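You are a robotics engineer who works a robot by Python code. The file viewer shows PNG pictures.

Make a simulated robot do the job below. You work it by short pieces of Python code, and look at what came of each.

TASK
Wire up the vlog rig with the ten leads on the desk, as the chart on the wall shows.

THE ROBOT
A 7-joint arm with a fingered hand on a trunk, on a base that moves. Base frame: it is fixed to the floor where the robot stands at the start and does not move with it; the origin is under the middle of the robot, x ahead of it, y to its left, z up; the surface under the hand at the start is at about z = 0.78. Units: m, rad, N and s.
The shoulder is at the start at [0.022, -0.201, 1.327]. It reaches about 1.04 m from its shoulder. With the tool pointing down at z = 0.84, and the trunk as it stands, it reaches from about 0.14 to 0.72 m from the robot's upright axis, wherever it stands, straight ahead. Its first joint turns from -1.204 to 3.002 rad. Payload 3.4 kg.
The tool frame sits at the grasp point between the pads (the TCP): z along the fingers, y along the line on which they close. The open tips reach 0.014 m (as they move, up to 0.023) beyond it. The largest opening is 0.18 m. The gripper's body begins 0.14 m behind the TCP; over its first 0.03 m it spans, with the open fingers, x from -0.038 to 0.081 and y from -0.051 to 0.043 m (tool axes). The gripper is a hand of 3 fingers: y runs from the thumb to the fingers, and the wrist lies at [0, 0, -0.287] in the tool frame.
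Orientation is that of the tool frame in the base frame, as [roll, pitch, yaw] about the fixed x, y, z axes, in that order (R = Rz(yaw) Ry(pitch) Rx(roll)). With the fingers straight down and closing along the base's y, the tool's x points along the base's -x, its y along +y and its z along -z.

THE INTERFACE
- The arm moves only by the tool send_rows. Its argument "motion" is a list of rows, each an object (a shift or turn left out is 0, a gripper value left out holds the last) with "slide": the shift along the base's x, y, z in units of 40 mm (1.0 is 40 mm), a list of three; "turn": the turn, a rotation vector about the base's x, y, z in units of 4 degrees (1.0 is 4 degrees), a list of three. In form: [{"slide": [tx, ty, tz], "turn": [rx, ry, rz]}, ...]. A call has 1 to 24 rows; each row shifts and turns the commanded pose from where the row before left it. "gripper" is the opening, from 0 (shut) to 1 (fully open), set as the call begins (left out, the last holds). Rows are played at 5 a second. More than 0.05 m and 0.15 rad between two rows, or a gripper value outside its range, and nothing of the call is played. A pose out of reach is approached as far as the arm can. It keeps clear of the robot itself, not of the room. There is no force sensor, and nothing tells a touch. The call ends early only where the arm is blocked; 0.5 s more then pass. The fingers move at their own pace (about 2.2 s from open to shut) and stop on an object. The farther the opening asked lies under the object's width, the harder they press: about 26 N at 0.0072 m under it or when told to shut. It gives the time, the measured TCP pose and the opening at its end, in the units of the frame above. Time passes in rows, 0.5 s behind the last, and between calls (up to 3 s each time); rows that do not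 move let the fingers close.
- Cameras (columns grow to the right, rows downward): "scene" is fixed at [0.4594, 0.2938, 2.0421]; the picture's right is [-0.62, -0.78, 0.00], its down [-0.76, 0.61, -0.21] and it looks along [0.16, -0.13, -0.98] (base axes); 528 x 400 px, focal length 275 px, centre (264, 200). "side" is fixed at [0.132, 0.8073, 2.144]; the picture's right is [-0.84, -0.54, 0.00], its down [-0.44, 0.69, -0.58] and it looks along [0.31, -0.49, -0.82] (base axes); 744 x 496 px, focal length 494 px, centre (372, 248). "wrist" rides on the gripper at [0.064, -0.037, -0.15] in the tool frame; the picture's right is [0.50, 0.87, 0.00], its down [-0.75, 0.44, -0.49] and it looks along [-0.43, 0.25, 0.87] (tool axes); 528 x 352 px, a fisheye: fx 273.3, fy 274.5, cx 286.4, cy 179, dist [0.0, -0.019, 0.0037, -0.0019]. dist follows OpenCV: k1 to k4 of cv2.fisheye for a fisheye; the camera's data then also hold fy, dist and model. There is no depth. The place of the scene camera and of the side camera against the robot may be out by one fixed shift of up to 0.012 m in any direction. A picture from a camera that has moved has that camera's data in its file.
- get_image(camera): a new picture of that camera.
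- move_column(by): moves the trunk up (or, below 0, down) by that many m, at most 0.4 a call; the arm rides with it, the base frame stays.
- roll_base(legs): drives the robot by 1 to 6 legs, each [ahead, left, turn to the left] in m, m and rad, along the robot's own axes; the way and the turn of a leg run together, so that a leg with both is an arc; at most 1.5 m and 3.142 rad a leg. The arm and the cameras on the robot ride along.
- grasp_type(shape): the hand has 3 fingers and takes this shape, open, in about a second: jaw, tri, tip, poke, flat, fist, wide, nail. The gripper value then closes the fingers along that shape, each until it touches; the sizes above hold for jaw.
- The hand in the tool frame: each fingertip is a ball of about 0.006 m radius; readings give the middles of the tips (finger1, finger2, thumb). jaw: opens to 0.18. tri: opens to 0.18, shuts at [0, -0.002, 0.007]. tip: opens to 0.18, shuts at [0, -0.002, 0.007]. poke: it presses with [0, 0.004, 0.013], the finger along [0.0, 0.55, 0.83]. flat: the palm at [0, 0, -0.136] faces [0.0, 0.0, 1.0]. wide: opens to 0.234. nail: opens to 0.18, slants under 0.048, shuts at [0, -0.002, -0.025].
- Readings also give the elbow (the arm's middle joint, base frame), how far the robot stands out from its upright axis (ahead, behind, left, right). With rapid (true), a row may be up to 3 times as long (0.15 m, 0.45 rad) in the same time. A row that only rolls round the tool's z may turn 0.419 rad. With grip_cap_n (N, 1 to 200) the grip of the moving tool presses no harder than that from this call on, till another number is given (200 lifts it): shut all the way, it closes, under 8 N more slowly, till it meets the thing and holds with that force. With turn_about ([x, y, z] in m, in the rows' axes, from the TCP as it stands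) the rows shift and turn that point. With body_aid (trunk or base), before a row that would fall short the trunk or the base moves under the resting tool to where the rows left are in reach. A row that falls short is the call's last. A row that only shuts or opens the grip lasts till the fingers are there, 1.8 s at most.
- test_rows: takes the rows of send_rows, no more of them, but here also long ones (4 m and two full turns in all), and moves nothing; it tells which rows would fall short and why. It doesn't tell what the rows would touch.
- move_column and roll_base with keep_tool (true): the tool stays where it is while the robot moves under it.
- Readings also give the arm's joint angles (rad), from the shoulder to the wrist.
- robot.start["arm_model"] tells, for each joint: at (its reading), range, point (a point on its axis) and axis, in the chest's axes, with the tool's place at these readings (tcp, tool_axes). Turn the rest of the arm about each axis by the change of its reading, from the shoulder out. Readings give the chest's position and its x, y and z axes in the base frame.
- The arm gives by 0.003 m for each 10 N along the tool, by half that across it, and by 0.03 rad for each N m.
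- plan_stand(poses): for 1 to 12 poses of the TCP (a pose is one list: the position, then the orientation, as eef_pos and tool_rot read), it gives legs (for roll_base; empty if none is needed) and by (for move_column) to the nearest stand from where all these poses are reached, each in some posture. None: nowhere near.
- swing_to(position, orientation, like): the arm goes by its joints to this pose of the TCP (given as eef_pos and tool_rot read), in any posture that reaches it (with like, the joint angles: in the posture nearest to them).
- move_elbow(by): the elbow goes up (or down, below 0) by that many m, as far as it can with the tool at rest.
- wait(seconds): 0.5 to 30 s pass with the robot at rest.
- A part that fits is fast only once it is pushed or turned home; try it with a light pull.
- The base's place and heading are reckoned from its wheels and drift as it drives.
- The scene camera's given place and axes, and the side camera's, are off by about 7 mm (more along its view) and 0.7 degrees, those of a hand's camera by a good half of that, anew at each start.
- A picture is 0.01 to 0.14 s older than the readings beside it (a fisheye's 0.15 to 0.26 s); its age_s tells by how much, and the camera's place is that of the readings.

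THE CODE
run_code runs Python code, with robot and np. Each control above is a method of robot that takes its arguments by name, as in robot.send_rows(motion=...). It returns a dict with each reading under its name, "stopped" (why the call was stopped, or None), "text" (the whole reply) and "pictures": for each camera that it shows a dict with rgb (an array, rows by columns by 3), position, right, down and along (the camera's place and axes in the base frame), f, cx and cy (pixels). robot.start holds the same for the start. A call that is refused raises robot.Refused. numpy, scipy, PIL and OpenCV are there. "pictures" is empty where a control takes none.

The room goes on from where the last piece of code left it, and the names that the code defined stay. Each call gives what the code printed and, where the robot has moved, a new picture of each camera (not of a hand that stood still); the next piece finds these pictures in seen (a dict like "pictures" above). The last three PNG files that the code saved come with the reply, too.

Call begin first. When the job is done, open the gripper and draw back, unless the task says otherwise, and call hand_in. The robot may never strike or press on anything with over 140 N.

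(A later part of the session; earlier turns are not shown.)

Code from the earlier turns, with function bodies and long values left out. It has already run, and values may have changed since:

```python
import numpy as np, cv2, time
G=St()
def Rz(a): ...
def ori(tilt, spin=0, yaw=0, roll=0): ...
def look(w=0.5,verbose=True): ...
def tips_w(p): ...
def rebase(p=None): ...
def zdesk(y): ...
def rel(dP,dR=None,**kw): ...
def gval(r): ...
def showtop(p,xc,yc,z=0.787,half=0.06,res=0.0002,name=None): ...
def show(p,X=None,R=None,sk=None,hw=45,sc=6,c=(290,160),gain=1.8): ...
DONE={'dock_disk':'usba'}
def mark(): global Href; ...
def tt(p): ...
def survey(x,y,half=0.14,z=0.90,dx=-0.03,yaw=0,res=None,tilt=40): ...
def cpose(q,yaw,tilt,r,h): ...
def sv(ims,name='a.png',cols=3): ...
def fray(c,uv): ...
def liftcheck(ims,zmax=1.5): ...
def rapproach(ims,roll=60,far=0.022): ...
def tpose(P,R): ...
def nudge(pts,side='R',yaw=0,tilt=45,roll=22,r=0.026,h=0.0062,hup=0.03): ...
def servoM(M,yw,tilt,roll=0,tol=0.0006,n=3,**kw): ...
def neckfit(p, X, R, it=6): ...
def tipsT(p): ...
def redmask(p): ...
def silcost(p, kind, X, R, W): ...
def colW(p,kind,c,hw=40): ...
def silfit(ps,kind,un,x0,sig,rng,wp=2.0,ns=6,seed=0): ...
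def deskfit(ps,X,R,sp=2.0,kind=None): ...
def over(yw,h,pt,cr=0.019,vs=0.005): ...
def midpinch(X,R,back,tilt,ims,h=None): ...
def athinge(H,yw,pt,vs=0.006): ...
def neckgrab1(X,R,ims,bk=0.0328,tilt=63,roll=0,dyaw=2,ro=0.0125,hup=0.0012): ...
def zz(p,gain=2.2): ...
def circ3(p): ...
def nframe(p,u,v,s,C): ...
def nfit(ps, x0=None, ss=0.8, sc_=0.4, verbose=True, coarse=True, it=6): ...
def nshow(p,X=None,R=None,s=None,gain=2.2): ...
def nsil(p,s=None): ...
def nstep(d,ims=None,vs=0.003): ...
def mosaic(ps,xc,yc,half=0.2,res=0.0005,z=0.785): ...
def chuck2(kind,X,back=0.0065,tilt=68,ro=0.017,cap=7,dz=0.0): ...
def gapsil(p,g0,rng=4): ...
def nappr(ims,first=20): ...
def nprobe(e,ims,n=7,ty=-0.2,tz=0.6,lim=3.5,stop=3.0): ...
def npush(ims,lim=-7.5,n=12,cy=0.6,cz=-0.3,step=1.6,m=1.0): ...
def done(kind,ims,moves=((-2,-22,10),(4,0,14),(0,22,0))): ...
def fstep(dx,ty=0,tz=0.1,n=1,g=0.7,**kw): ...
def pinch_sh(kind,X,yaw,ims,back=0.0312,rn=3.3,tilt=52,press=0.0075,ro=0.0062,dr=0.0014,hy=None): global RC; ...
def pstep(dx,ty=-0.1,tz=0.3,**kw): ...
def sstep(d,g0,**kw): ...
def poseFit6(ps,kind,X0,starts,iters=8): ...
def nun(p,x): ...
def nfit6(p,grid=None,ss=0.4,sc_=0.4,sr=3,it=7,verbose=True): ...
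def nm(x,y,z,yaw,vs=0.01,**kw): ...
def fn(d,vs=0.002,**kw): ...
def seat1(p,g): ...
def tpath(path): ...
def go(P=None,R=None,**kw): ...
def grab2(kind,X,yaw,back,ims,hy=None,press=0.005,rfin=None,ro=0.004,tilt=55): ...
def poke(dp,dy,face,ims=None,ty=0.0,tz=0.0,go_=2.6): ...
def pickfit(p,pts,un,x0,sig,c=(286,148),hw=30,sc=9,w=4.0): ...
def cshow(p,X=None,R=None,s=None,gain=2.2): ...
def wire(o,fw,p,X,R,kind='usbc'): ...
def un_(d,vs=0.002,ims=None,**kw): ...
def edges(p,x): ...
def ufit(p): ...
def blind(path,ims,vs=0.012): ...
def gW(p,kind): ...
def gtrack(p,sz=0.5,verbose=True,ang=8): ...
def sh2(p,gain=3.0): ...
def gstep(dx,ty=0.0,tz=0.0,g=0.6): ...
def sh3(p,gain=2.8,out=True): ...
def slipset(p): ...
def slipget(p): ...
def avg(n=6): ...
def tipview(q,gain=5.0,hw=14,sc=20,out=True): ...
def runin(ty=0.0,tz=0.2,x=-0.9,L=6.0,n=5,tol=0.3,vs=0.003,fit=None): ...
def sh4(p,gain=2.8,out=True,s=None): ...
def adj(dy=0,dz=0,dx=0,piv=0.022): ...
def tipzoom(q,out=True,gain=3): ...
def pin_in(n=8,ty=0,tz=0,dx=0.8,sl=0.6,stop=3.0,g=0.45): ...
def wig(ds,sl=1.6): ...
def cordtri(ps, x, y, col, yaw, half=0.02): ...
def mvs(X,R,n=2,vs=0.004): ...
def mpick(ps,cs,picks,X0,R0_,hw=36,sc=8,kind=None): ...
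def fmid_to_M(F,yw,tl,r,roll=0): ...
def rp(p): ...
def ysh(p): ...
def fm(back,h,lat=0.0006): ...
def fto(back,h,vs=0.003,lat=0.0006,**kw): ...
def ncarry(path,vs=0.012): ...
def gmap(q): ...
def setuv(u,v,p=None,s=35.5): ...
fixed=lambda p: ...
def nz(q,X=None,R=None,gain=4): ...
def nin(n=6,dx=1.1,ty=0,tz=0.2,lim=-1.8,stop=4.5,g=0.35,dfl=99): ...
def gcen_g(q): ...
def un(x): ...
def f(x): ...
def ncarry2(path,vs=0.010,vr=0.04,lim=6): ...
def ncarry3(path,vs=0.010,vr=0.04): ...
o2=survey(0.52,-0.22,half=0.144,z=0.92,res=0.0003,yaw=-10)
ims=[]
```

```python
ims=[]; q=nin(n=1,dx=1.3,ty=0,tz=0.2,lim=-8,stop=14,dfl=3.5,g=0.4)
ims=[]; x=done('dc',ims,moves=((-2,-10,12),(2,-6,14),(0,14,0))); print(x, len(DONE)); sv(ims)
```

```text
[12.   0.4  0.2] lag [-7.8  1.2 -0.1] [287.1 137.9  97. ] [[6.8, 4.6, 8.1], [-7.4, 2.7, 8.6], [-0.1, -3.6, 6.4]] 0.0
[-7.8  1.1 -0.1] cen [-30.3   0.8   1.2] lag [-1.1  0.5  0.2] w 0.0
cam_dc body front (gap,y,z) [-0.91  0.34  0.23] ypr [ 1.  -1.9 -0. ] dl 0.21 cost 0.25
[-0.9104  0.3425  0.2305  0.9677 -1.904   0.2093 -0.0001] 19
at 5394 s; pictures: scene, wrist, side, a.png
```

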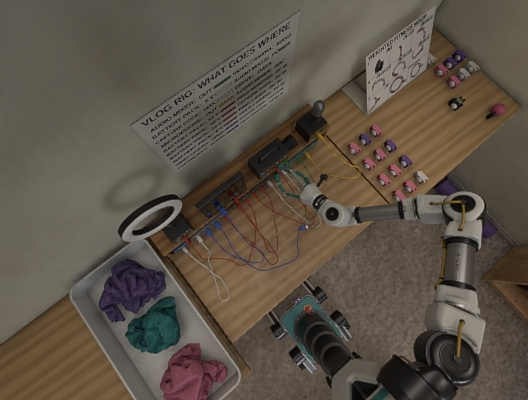

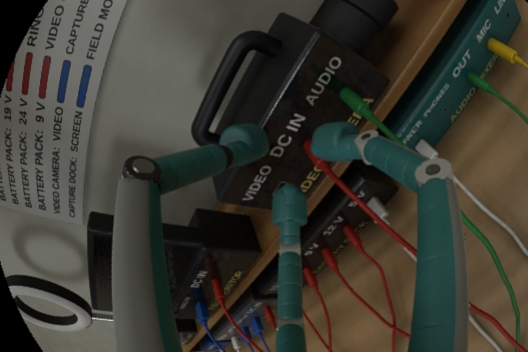

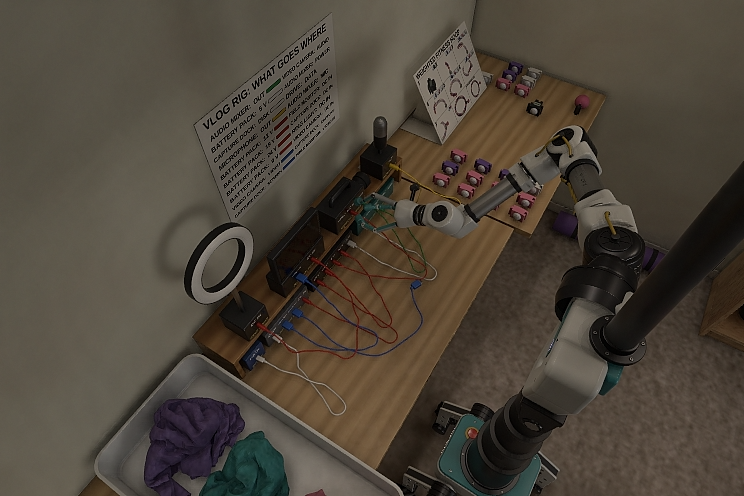

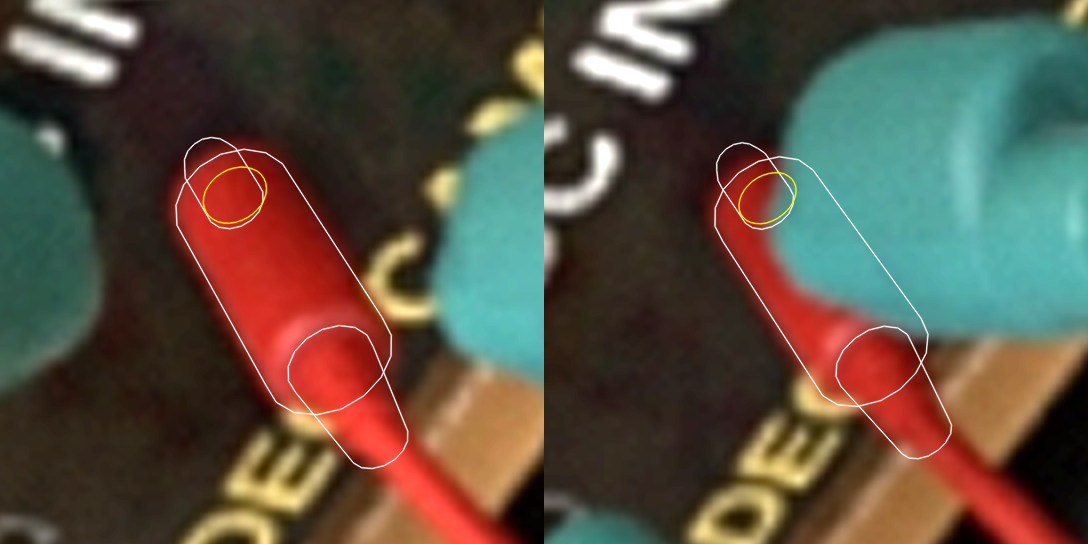

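```python
rel([-0.06,0,0.01],vs=0.02); look(0.5,False)
o1=survey(0.47,0.12,half=0.192,z=0.97,res=0.0004); p3=G.p; print(G.r['joint angles'])
o2=survey(0.46,0.04,half=0.096,z=0.90,res=0.0002,yaw=0,dx=-0.045); p4=G.p; print(G.r['joint angles'])
sv([o1,o2],cols=2)
```

```text
nlm 13 elbow [-0.0116, 0.1448, 0.9427]
[-0.15, -0.103, -0.379, 2.508, -0.36, -1.695, -3.011]
Traceback (most recent call last):
  File "code696", line 3, in <module>
    o2=survey(0.46,0.04,half=0.096,z=0.90,res=0.0002,yaw=0,dx=-0.045); p4=G.p; print(G.r['joint angles'])
  File "code163", line 3, in survey
    travel([x+dx,y+0.02,z],ori(tilt,90,yaw),z=z,g=gval(0.06)); p=look(0.5,False); print('nlm',p['nlm'],'elbow',G.r['elbow'])
    ~~~~~~^^^^^^^^^^^^^^^^^^^^^^^^^^^^^^^^^^^^^^^^^^^^^^^^^^^
  File "code67", line 8, in travel
    if not go([min(P[0],0.64),P[1],max(z,P[2])],R,quiet=True,vs=vs,**kw): return False
           ~~^^^^^^^^^^^^^^^^^^^^^^^^^^^^^^^^^^^^^^^^^^^^^^^^^^^^^^^^^^^
  File "code512", line 6, in go
    look(0.5,False); rebase(); raise Lost('move fell short by %s mm: %s'%(np.round(miss*1e3),G.r['joint angles']))
                               ^^^^^^^^^^^^^^^^^^^^^^^^^^^^^^^^^^^^^^^^^^^^^^^^^^^^^^^^^^^^^^^^^^^^^^^^^^^^^^^^^^^
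Lost: move fell short by [28. 74. 68.] mm: [-0.15, -0.103, -0.38, 2.508, -0.361, -1.695, -3.011]
at 5404 s; pictures: scene, wrist, side
```

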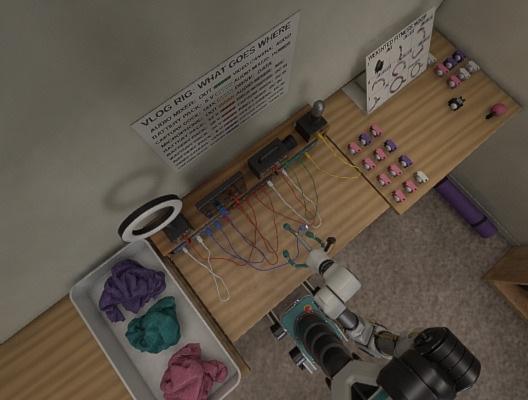

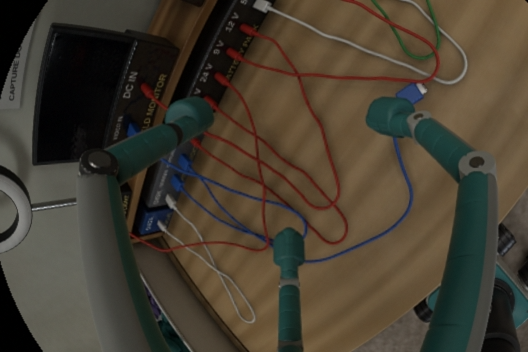

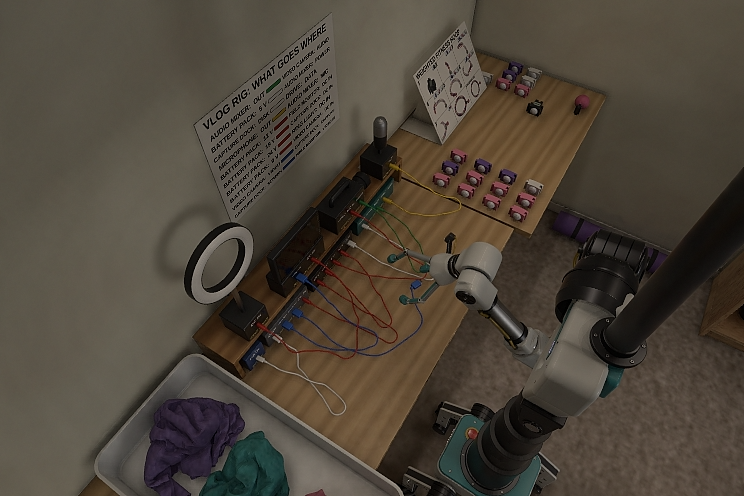

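```python
p=look(0.5,False); rebase(); print(G.r['eef_pos'],G.r['elbow'])
P=np.array([0.52,0.12,1.02]); Rc=ori(55,90,0); print(tpose(P,Rc))
G.r=robot.move_elbow(by=0.1); print(G.r['text'][:300]); print(G.r['elbow'],G.r['joint angles'])
```

```text
[0.4431, 0.1345, 0.9683] [-0.0083, 0.146, 0.9471]
every row is in reach
t: 5404.5
eef_pos: [0.4431, 0.1345, 0.9684]
tool_rot: [-2.442, -0.005, -1.575]
width: 0.1076
shape: jaw
fingertips: [[0.052, 0.03, 0.0077], [-0.0516, 0.0303, 0.0065], [0.0008, -0.0598, 0.0062]]
joint angles: [-0.15, -0.105, -0.38, 2.508, -0.361, -1.695, -3.011]
elbow: [-0.0083, 0.146, 0.9471]
out of
[-0.0083, 0.146, 0.9471] [-0.15, -0.105, -0.38, 2.508, -0.361, -1.695, -3.011]
at 5405 s; pictures: scene, wrist, side
```

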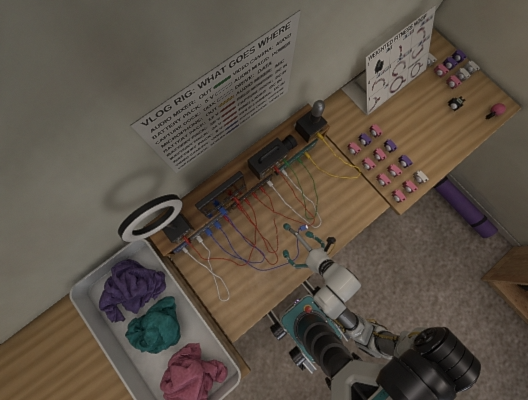

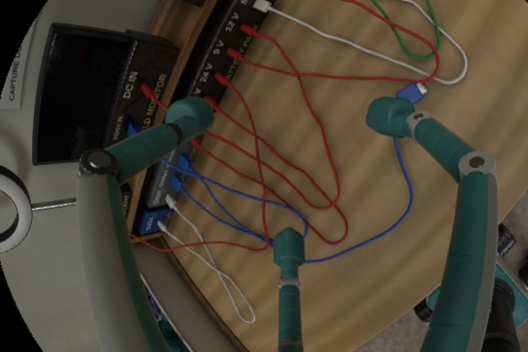

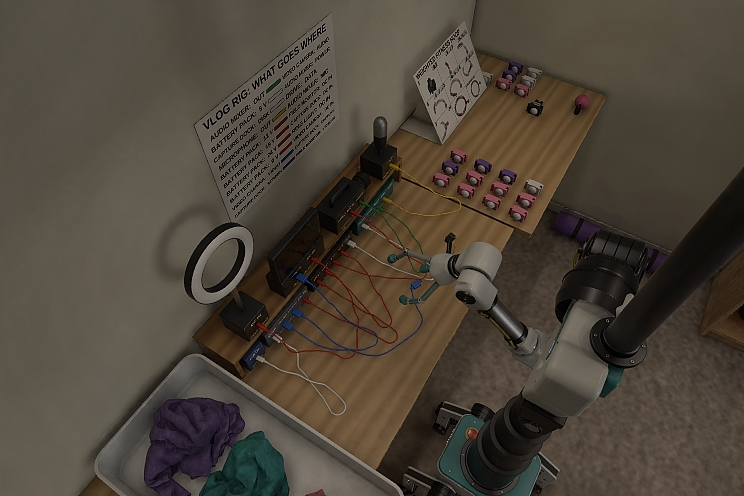

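```python
print(G.r['text'][-500:])
go(P,Rc,quiet=True,vs=0.015); p=look(0.5,False); print(G.r['eef_pos'],G.r['elbow'],G.r['joint angles'])
G.r=robot.move_elbow(by=0.15); print(G.r['elbow'],G.r['joint angles'],G.r['stopped'])
```

```text
fingertips: [[0.052, 0.03, 0.0077], [-0.0516, 0.0303, 0.0065], [0.0008, -0.0598, 0.0062]]
joint angles: [-0.15, -0.105, -0.38, 2.508, -0.361, -1.695, -3.011]
elbow: [-0.0083, 0.146, 0.9471]
out of reach, approached as far as the arm can: row 1
trunk travel left (down, up): [-0.433, 0.109]
robot x, y, heading: [0.0005, 0.2993, 0.003]
stands out: [0.504, 0.27, 0.257, 0.269]
chest position: [0.0023, 0.2925, 1.3263]
chest axes: [[1.0, -0.0018, -0.0081], [0.0018, 1.0, 0.0023], [0.008, -0.0023, 1.0]]
[0.5187, 0.1236, 1.0188] [0.0296, 0.0173, 0.9506] [-0.037, 0.243, -0.469, 2.456, -0.276, -1.461, -2.656]
[0.1365, -0.1906, 1.0926] [0.421, 0.909, -1.091, 2.482, -0.157, -1.471, -1.85] None
at 5409 s; pictures: scene, wrist, side
```

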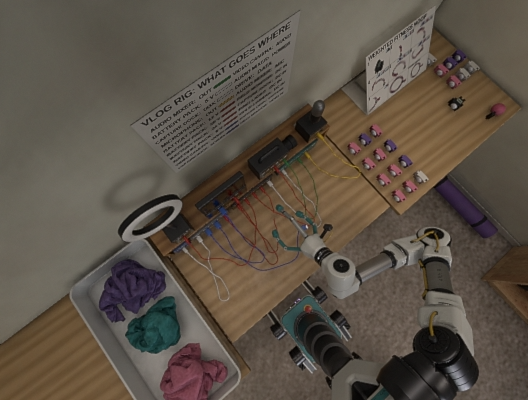

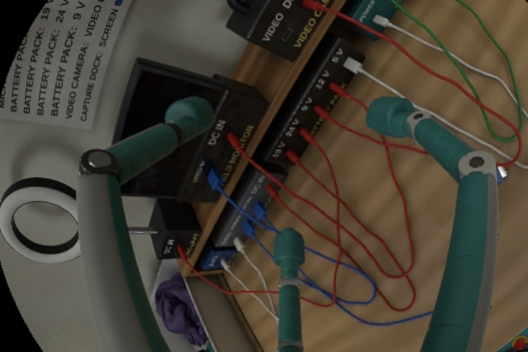

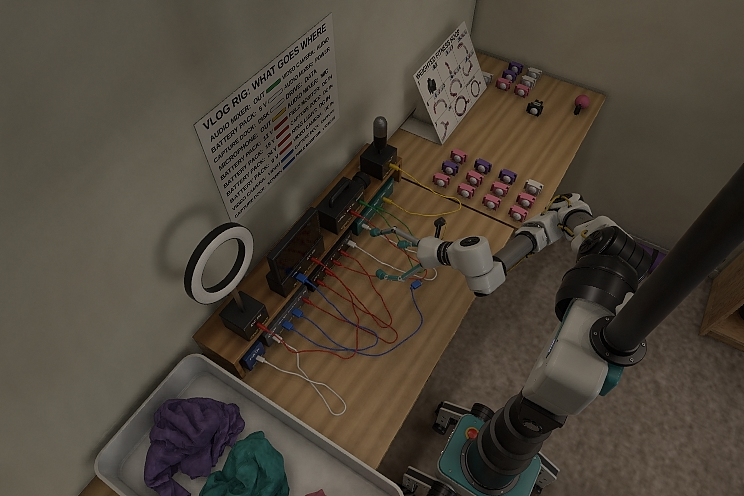

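```python
G.r=robot.move_elbow(by=0.12); print(G.r['elbow'],G.r['joint angles'],G.r['stopped'])
p=look(0.5,False); rebase()
go(np.array([0.50,0.11,0.90]),ori(42,90,0),quiet=True,vs=0.015); p=look(0.5,False); print(G.r['elbow'],G.r['joint angles'])
go(np.array([0.45,0.09,0.86]),ori(40,90,0),quiet=True,vs=0.012); p=look(0.5,False); print(G.r['elbow'],G.r['joint angles'],p['nlm'])
o2=showtop(p,0.44,0.07,half=0.096,res=0.0002)
o1=showtop(p3,0.50,0.18,half=0.24,res=0.0005)
sv([o1,o2],cols=2)
```

```text
[0.2069, -0.2227, 1.217] [1.084, 1.052, -1.822, 2.491, -0.108, -1.44, -1.436] None
[0.2038, -0.2204, 1.1989] [0.997, 1.04, -1.845, 2.34, 0.014, -1.286, -1.442]
[0.1745, -0.2346, 1.1959] [0.918, 1.103, -1.927, 2.346, -0.112, -1.241, -1.381] 21
at 5417 s; pictures: scene, wrist, side, a.png
```

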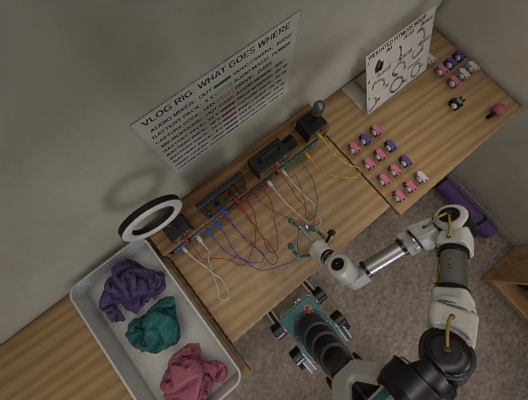

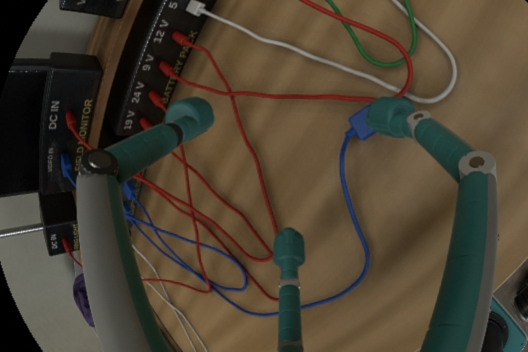

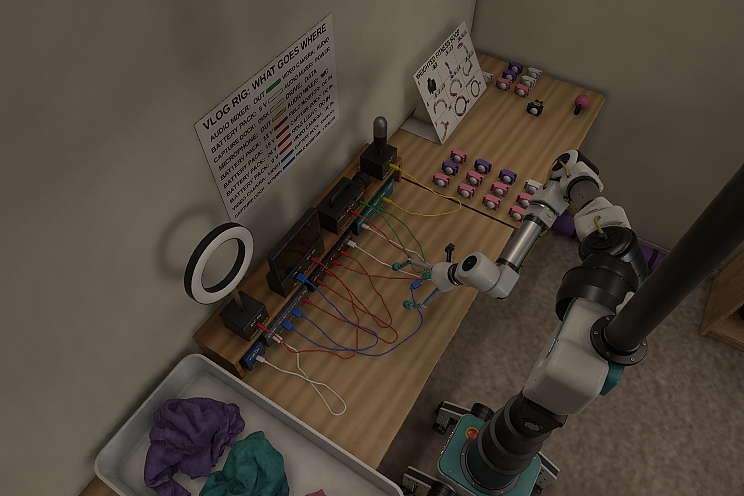

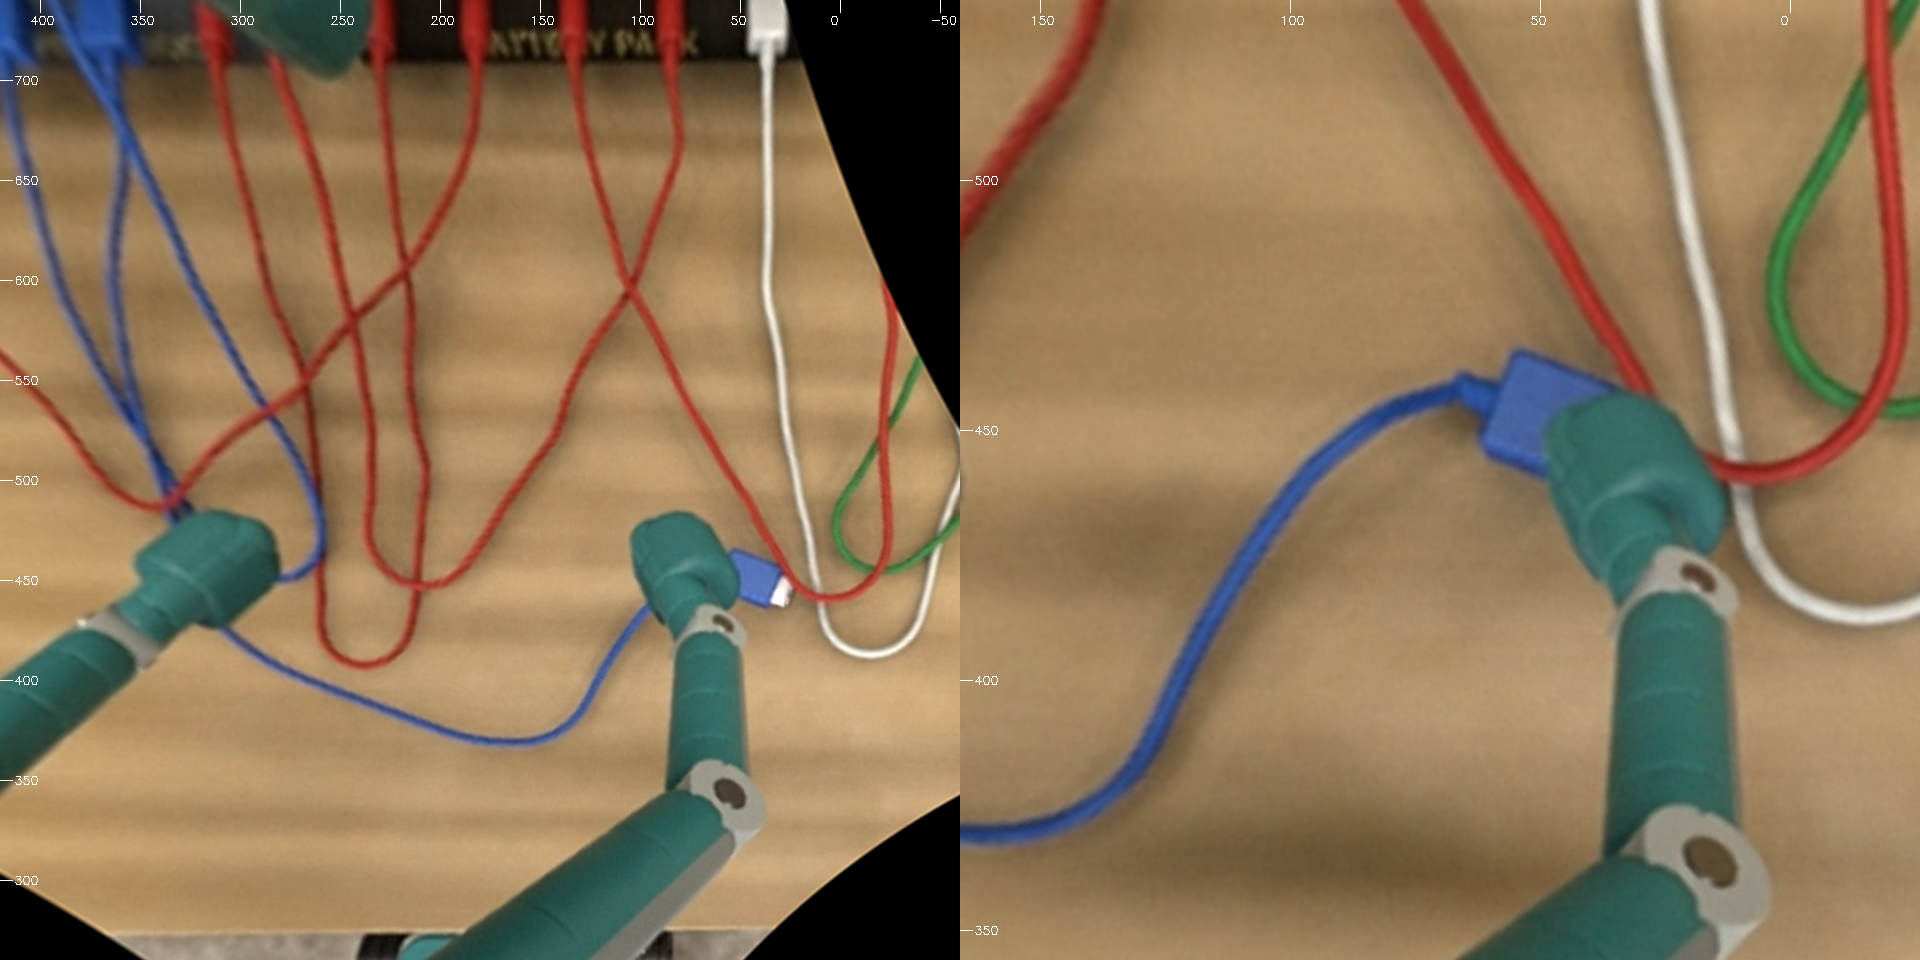

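```python
G.kind='hdmi'; sk='cam_vid'; zd=zdesk(0.08)
P,Rt=cpose(np.array([0.450,0.086]),-52,38,0.012,0.035); print(tpose(P,Rt)); rel(P-p['Pt'],Rt@p['Rt'].T,vs=0.012,vr=0.06,gripper=gval(0.03)); pb=look(0.5,False); print(G.r['elbow'],G.r['joint angles'],pb['nlm'])
qg=cordtri([p,pb],0.450,0.086,'blue',-55,0.012)
sv([showtop(pb,0.45,0.06,half=0.064,res=0.00016,z=0.785)])
```

```text
every row is in reach
[0.2419, -0.1196, 1.0942] [0.777, 0.67, -1.641, 2.117, 0.284, -1.948, -0.761] 21
cord [447.2  84.1 795. ] h 13.7 mis 0.01
at 5421 s; pictures: scene, wrist, side, a.png
```

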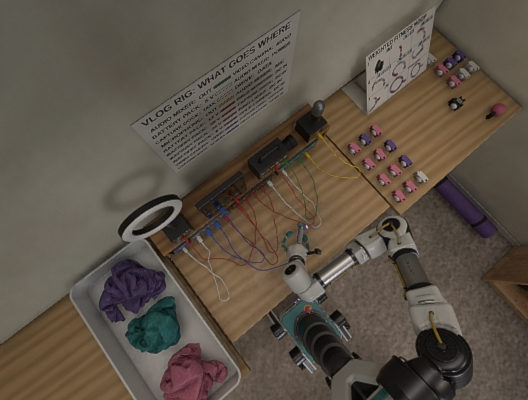

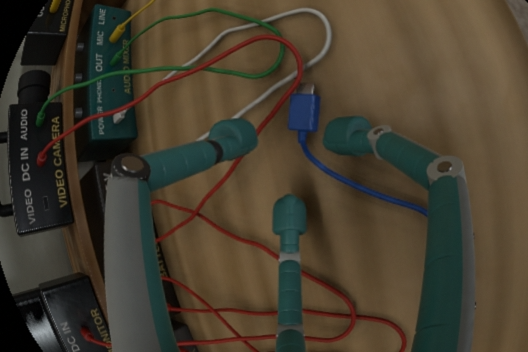

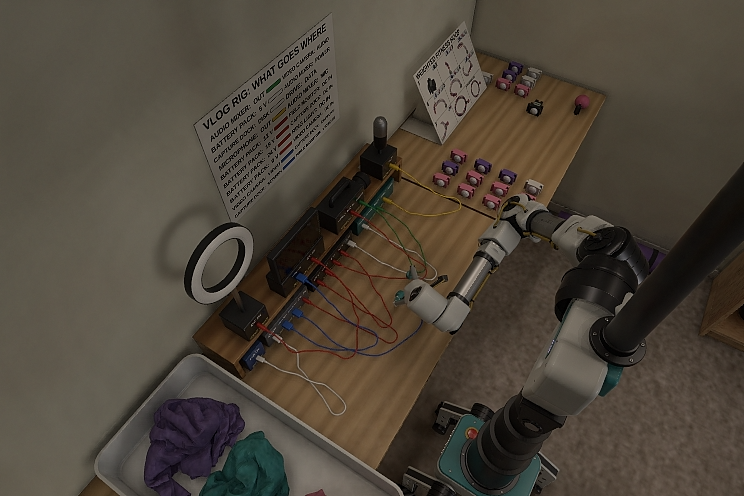

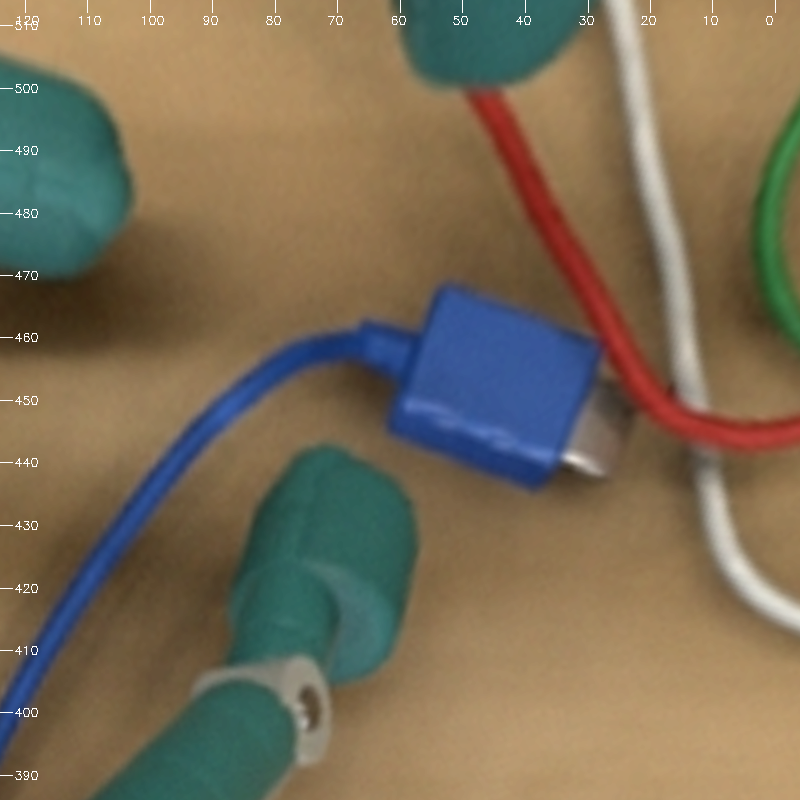

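```python
P,Rt=cpose(np.array([0.462,0.108]),-25,38,0.012,0.04); rel(P-pb['Pt'],Rt@pb['Rt'].T,vs=0.012,vr=0.06); pc=look(0.5,False); print(G.r['joint angles'],pc['nlm'])
P,Rt=cpose(np.array([0.432,0.075]),-40,38,0.012,0.035); rel(P-pc['Pt'],Rt@pc['Rt'].T,vs=0.012,vr=0.06); pd_=look(0.5,False); print(G.r['joint angles'],pd_['nlm'])
for xy,yy in (((0.449,0.086),-48),((0.435,0.098),-38)):
    for pp in ([p,pb,pc,pd_],[pb,pc,pd_],[pb,pd_],[pc,pd_]):
        try: qg=cordtri(pp,xy[0],xy[1],'blue',yy,0.012)
        except Exception as e: print('none')
sv([showtop(q,0.45,0.07,half=0.064,res=0.0002,z=0.79) for q in (pb,pc,pd_)])
```

```text
[0.848, 0.805, -1.801, 2.218, 0.098, -1.655, -1.075] 19
[0.784, 0.798, -1.763, 2.229, 0.138, -1.817, -0.873] 28
none
none
cord [445.4  82.8 801. ] h 19.7 mis 0.13
none
cord [434.3  97.1 796. ] h 14.7 mis 0.52
cord [434.3  97.1 796. ] h 14.7 mis 0.52
cord [433.5  96.1 799. ] h 17.7 mis 0.06
cord [434.4  97.2 796. ] h 14.7 mis 0.05
at 5426 s; pictures: scene, wrist, side, a.png
```

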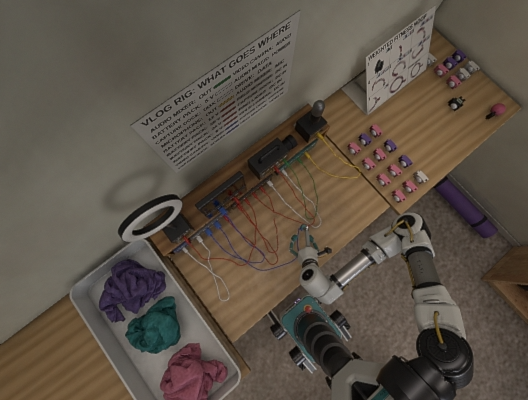

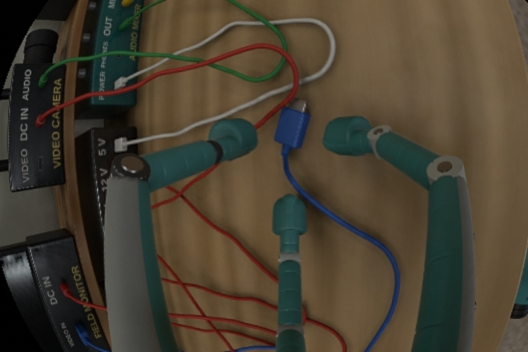

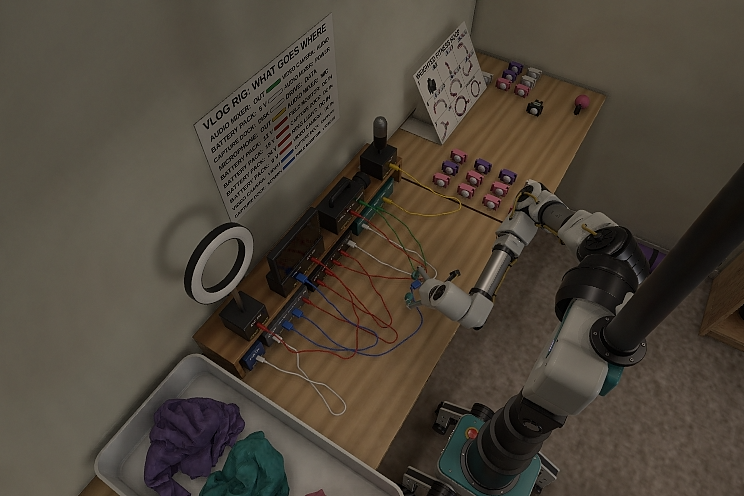

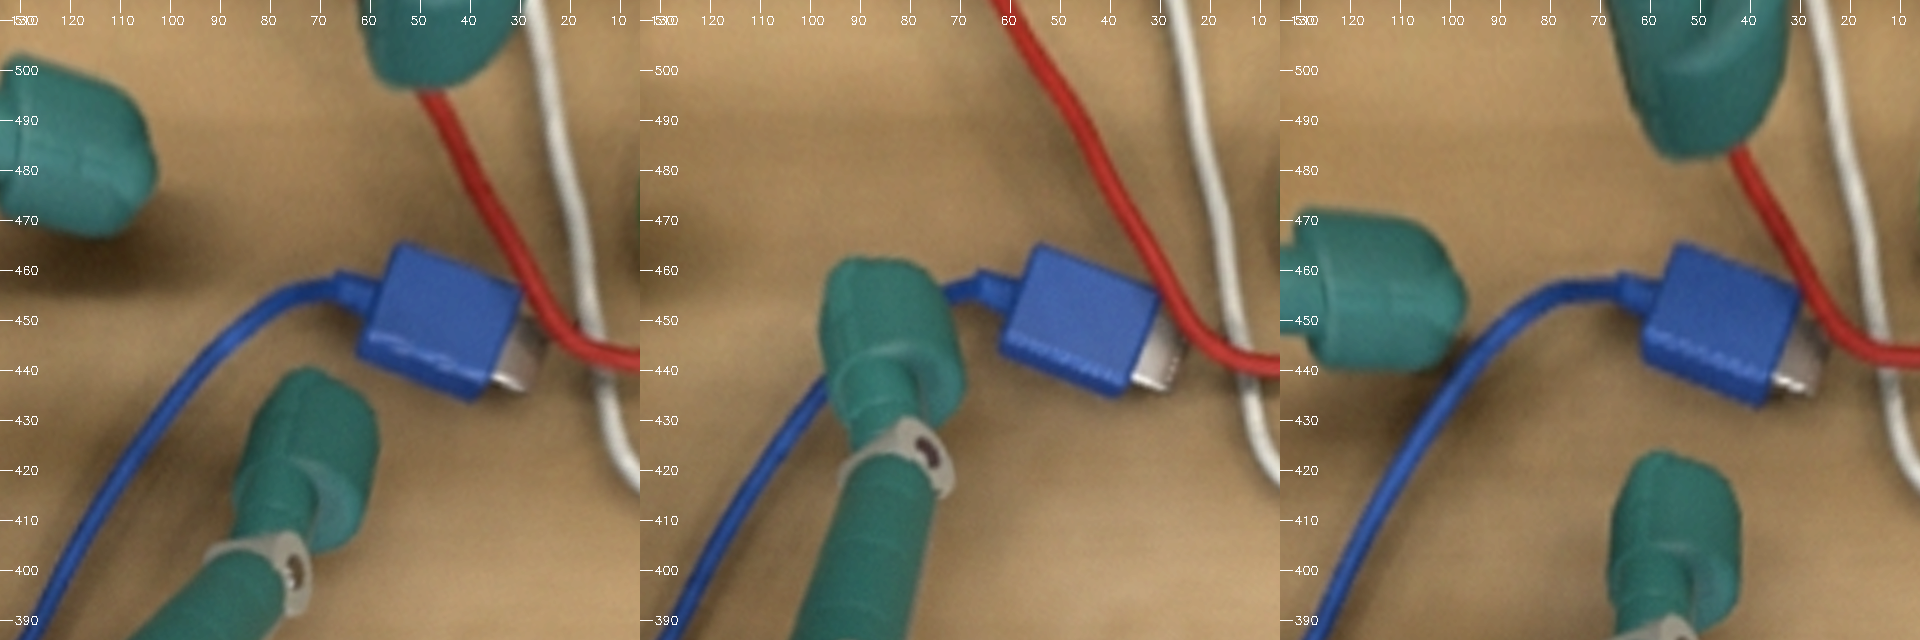

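```python
yw=-46; tl=40; r_=0.014
F=np.array([0.4455,0.0855,zd+0.026])
p=servoM(fmid_to_M(F,yw,tl,r_),yw,tl,gripper=gval(r_),vs=0.008,vr=0.04,tol=0.001); ims=[show(p,c=(296,160),hw=53,sc=6,gain=2.2)]
F[2]=zd+0.0105; p=servoM(fmid_to_M(F,yw,tl,r_),yw,tl,vs=0.004,tol=0.001); ims.append(show(p,c=(296,160),hw=53,sc=6,gain=2.2)); print(np.round(tips_w(p)*1e3,1).tolist(),G.r['joint angles'])
rel([0,0,-0.002],gripper=0,grip_cap_n=5,hold=5); p=look(0.5,False); print(np.round(tips_w(p)*1e3,1).tolist(),tt(p),G.r['width']); ims.append(show(p,c=(296,160),hw=53,sc=6,gain=2.2))
sv(ims)
```

```text
[[437.5, 76.7, 792.1], [454.7, 93.0, 791.8], [457.1, 72.4, 805.4]] [0.759, 0.688, -1.728, 2.087, 0.171, -1.866, -0.801]
[[444.1, 77.1, 790.7], [452.8, 83.7, 792.0], [454.5, 76.8, 797.3]] [[6.6, 3.7, 9.0], [-4.3, 1.8, 8.8], [-0.7, -6.3, 8.7]] 0.0
at 5439 s; pictures: scene, wrist, side, a.png
```

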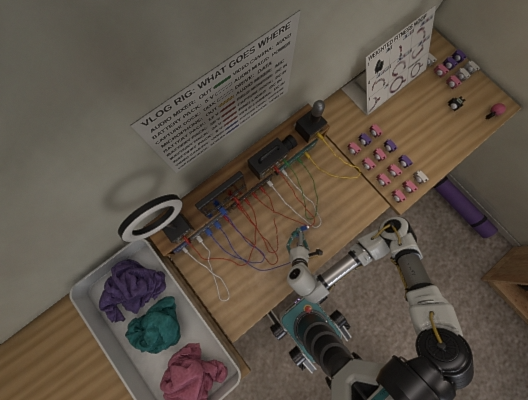

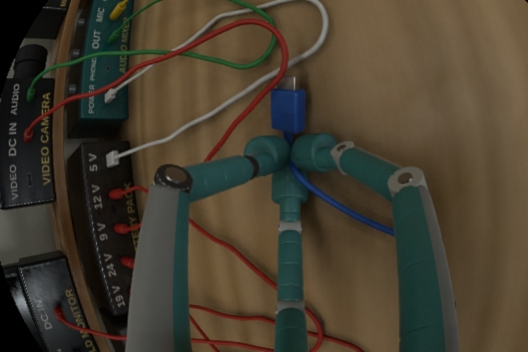

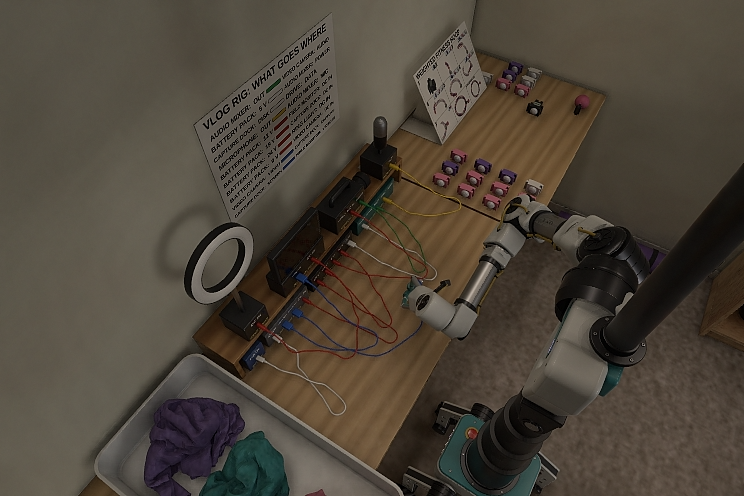

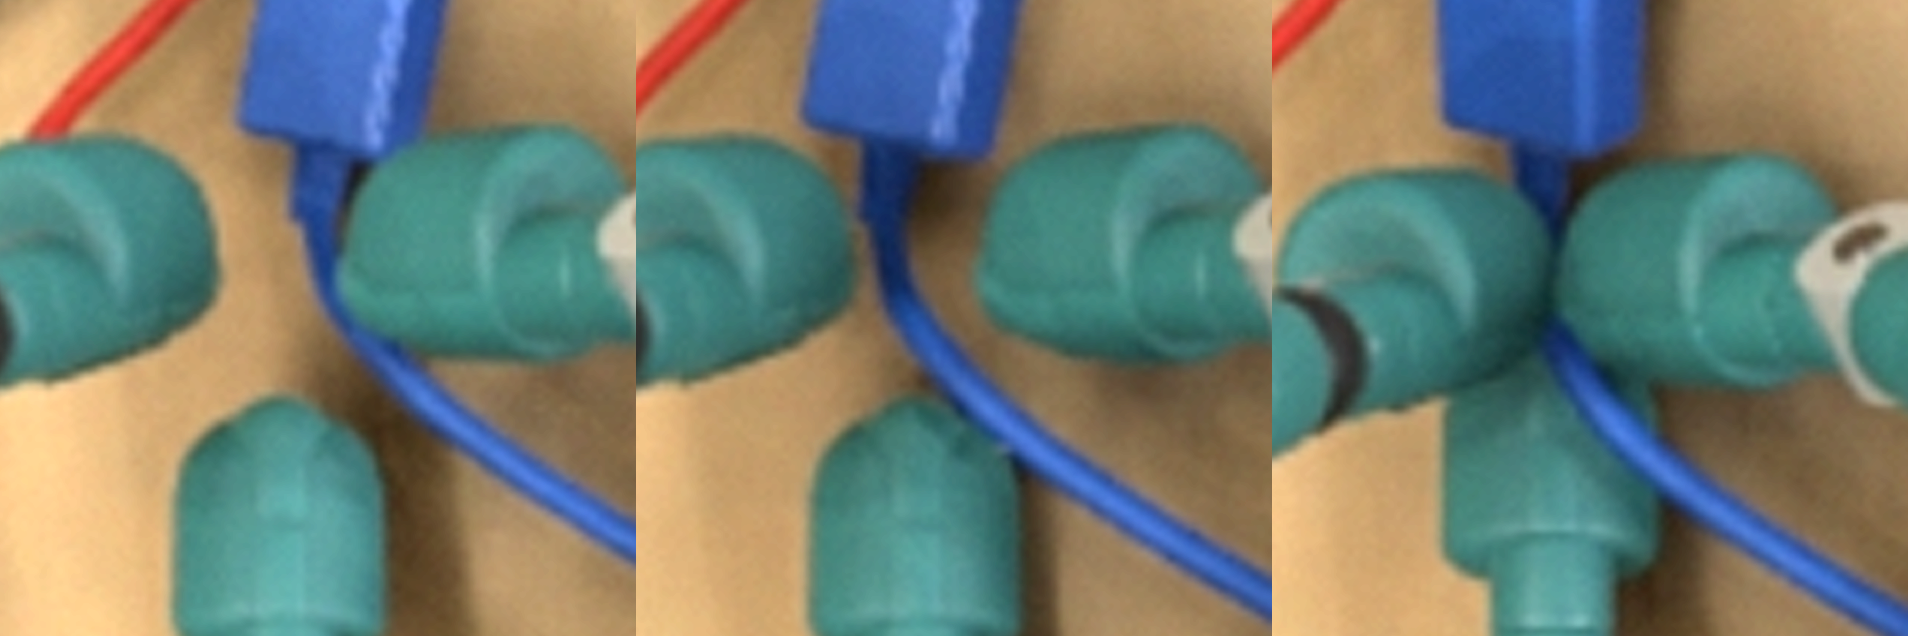

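```python
ims=[]
for d_,r2 in (([0.008,0.022,0.001],3),([0.012,0.022,0],3),([-0.018,0.010,0],10),([-0.02,0.004,0],10),([-0.018,0.0,0],10)):
    rel(d_,Rz(r2),vs=0.005,vr=0.04); p=look(0.5,False); print(np.round(tips_w(p).mean(0)*1e3,1).tolist(),G.r['width'],G.r['joint angles']); ims.append(show(p,c=(286,140),hw=80,sc=4,gain=2.0))
ims.append(showtop(p,0.45,0.10,half=0.064,res=0.0002,z=0.79))
sv(ims)
```

```text
[459.4, 102.6, 794.0] 0.0 [0.771, 0.646, -1.737, 2.065, 0.168, -1.854, -0.834]
[472.3, 124.6, 794.3] 0.0 [0.791, 0.606, -1.744, 2.035, 0.169, -1.833, -0.873]
[453.5, 134.1, 795.4] 0.0 [0.794, 0.667, -1.829, 2.119, 0.065, -1.761, -0.949]
[435.7, 139.0, 794.9] 0.0 [0.815, 0.738, -1.93, 2.185, -0.044, -1.662, -1.023]
[417.3, 141.0, 794.0] 0.0 [0.824, 0.82, -2.012, 2.234, -0.159, -1.538, -1.108]
at 5449 s; pictures: scene, wrist, side, a.png
```

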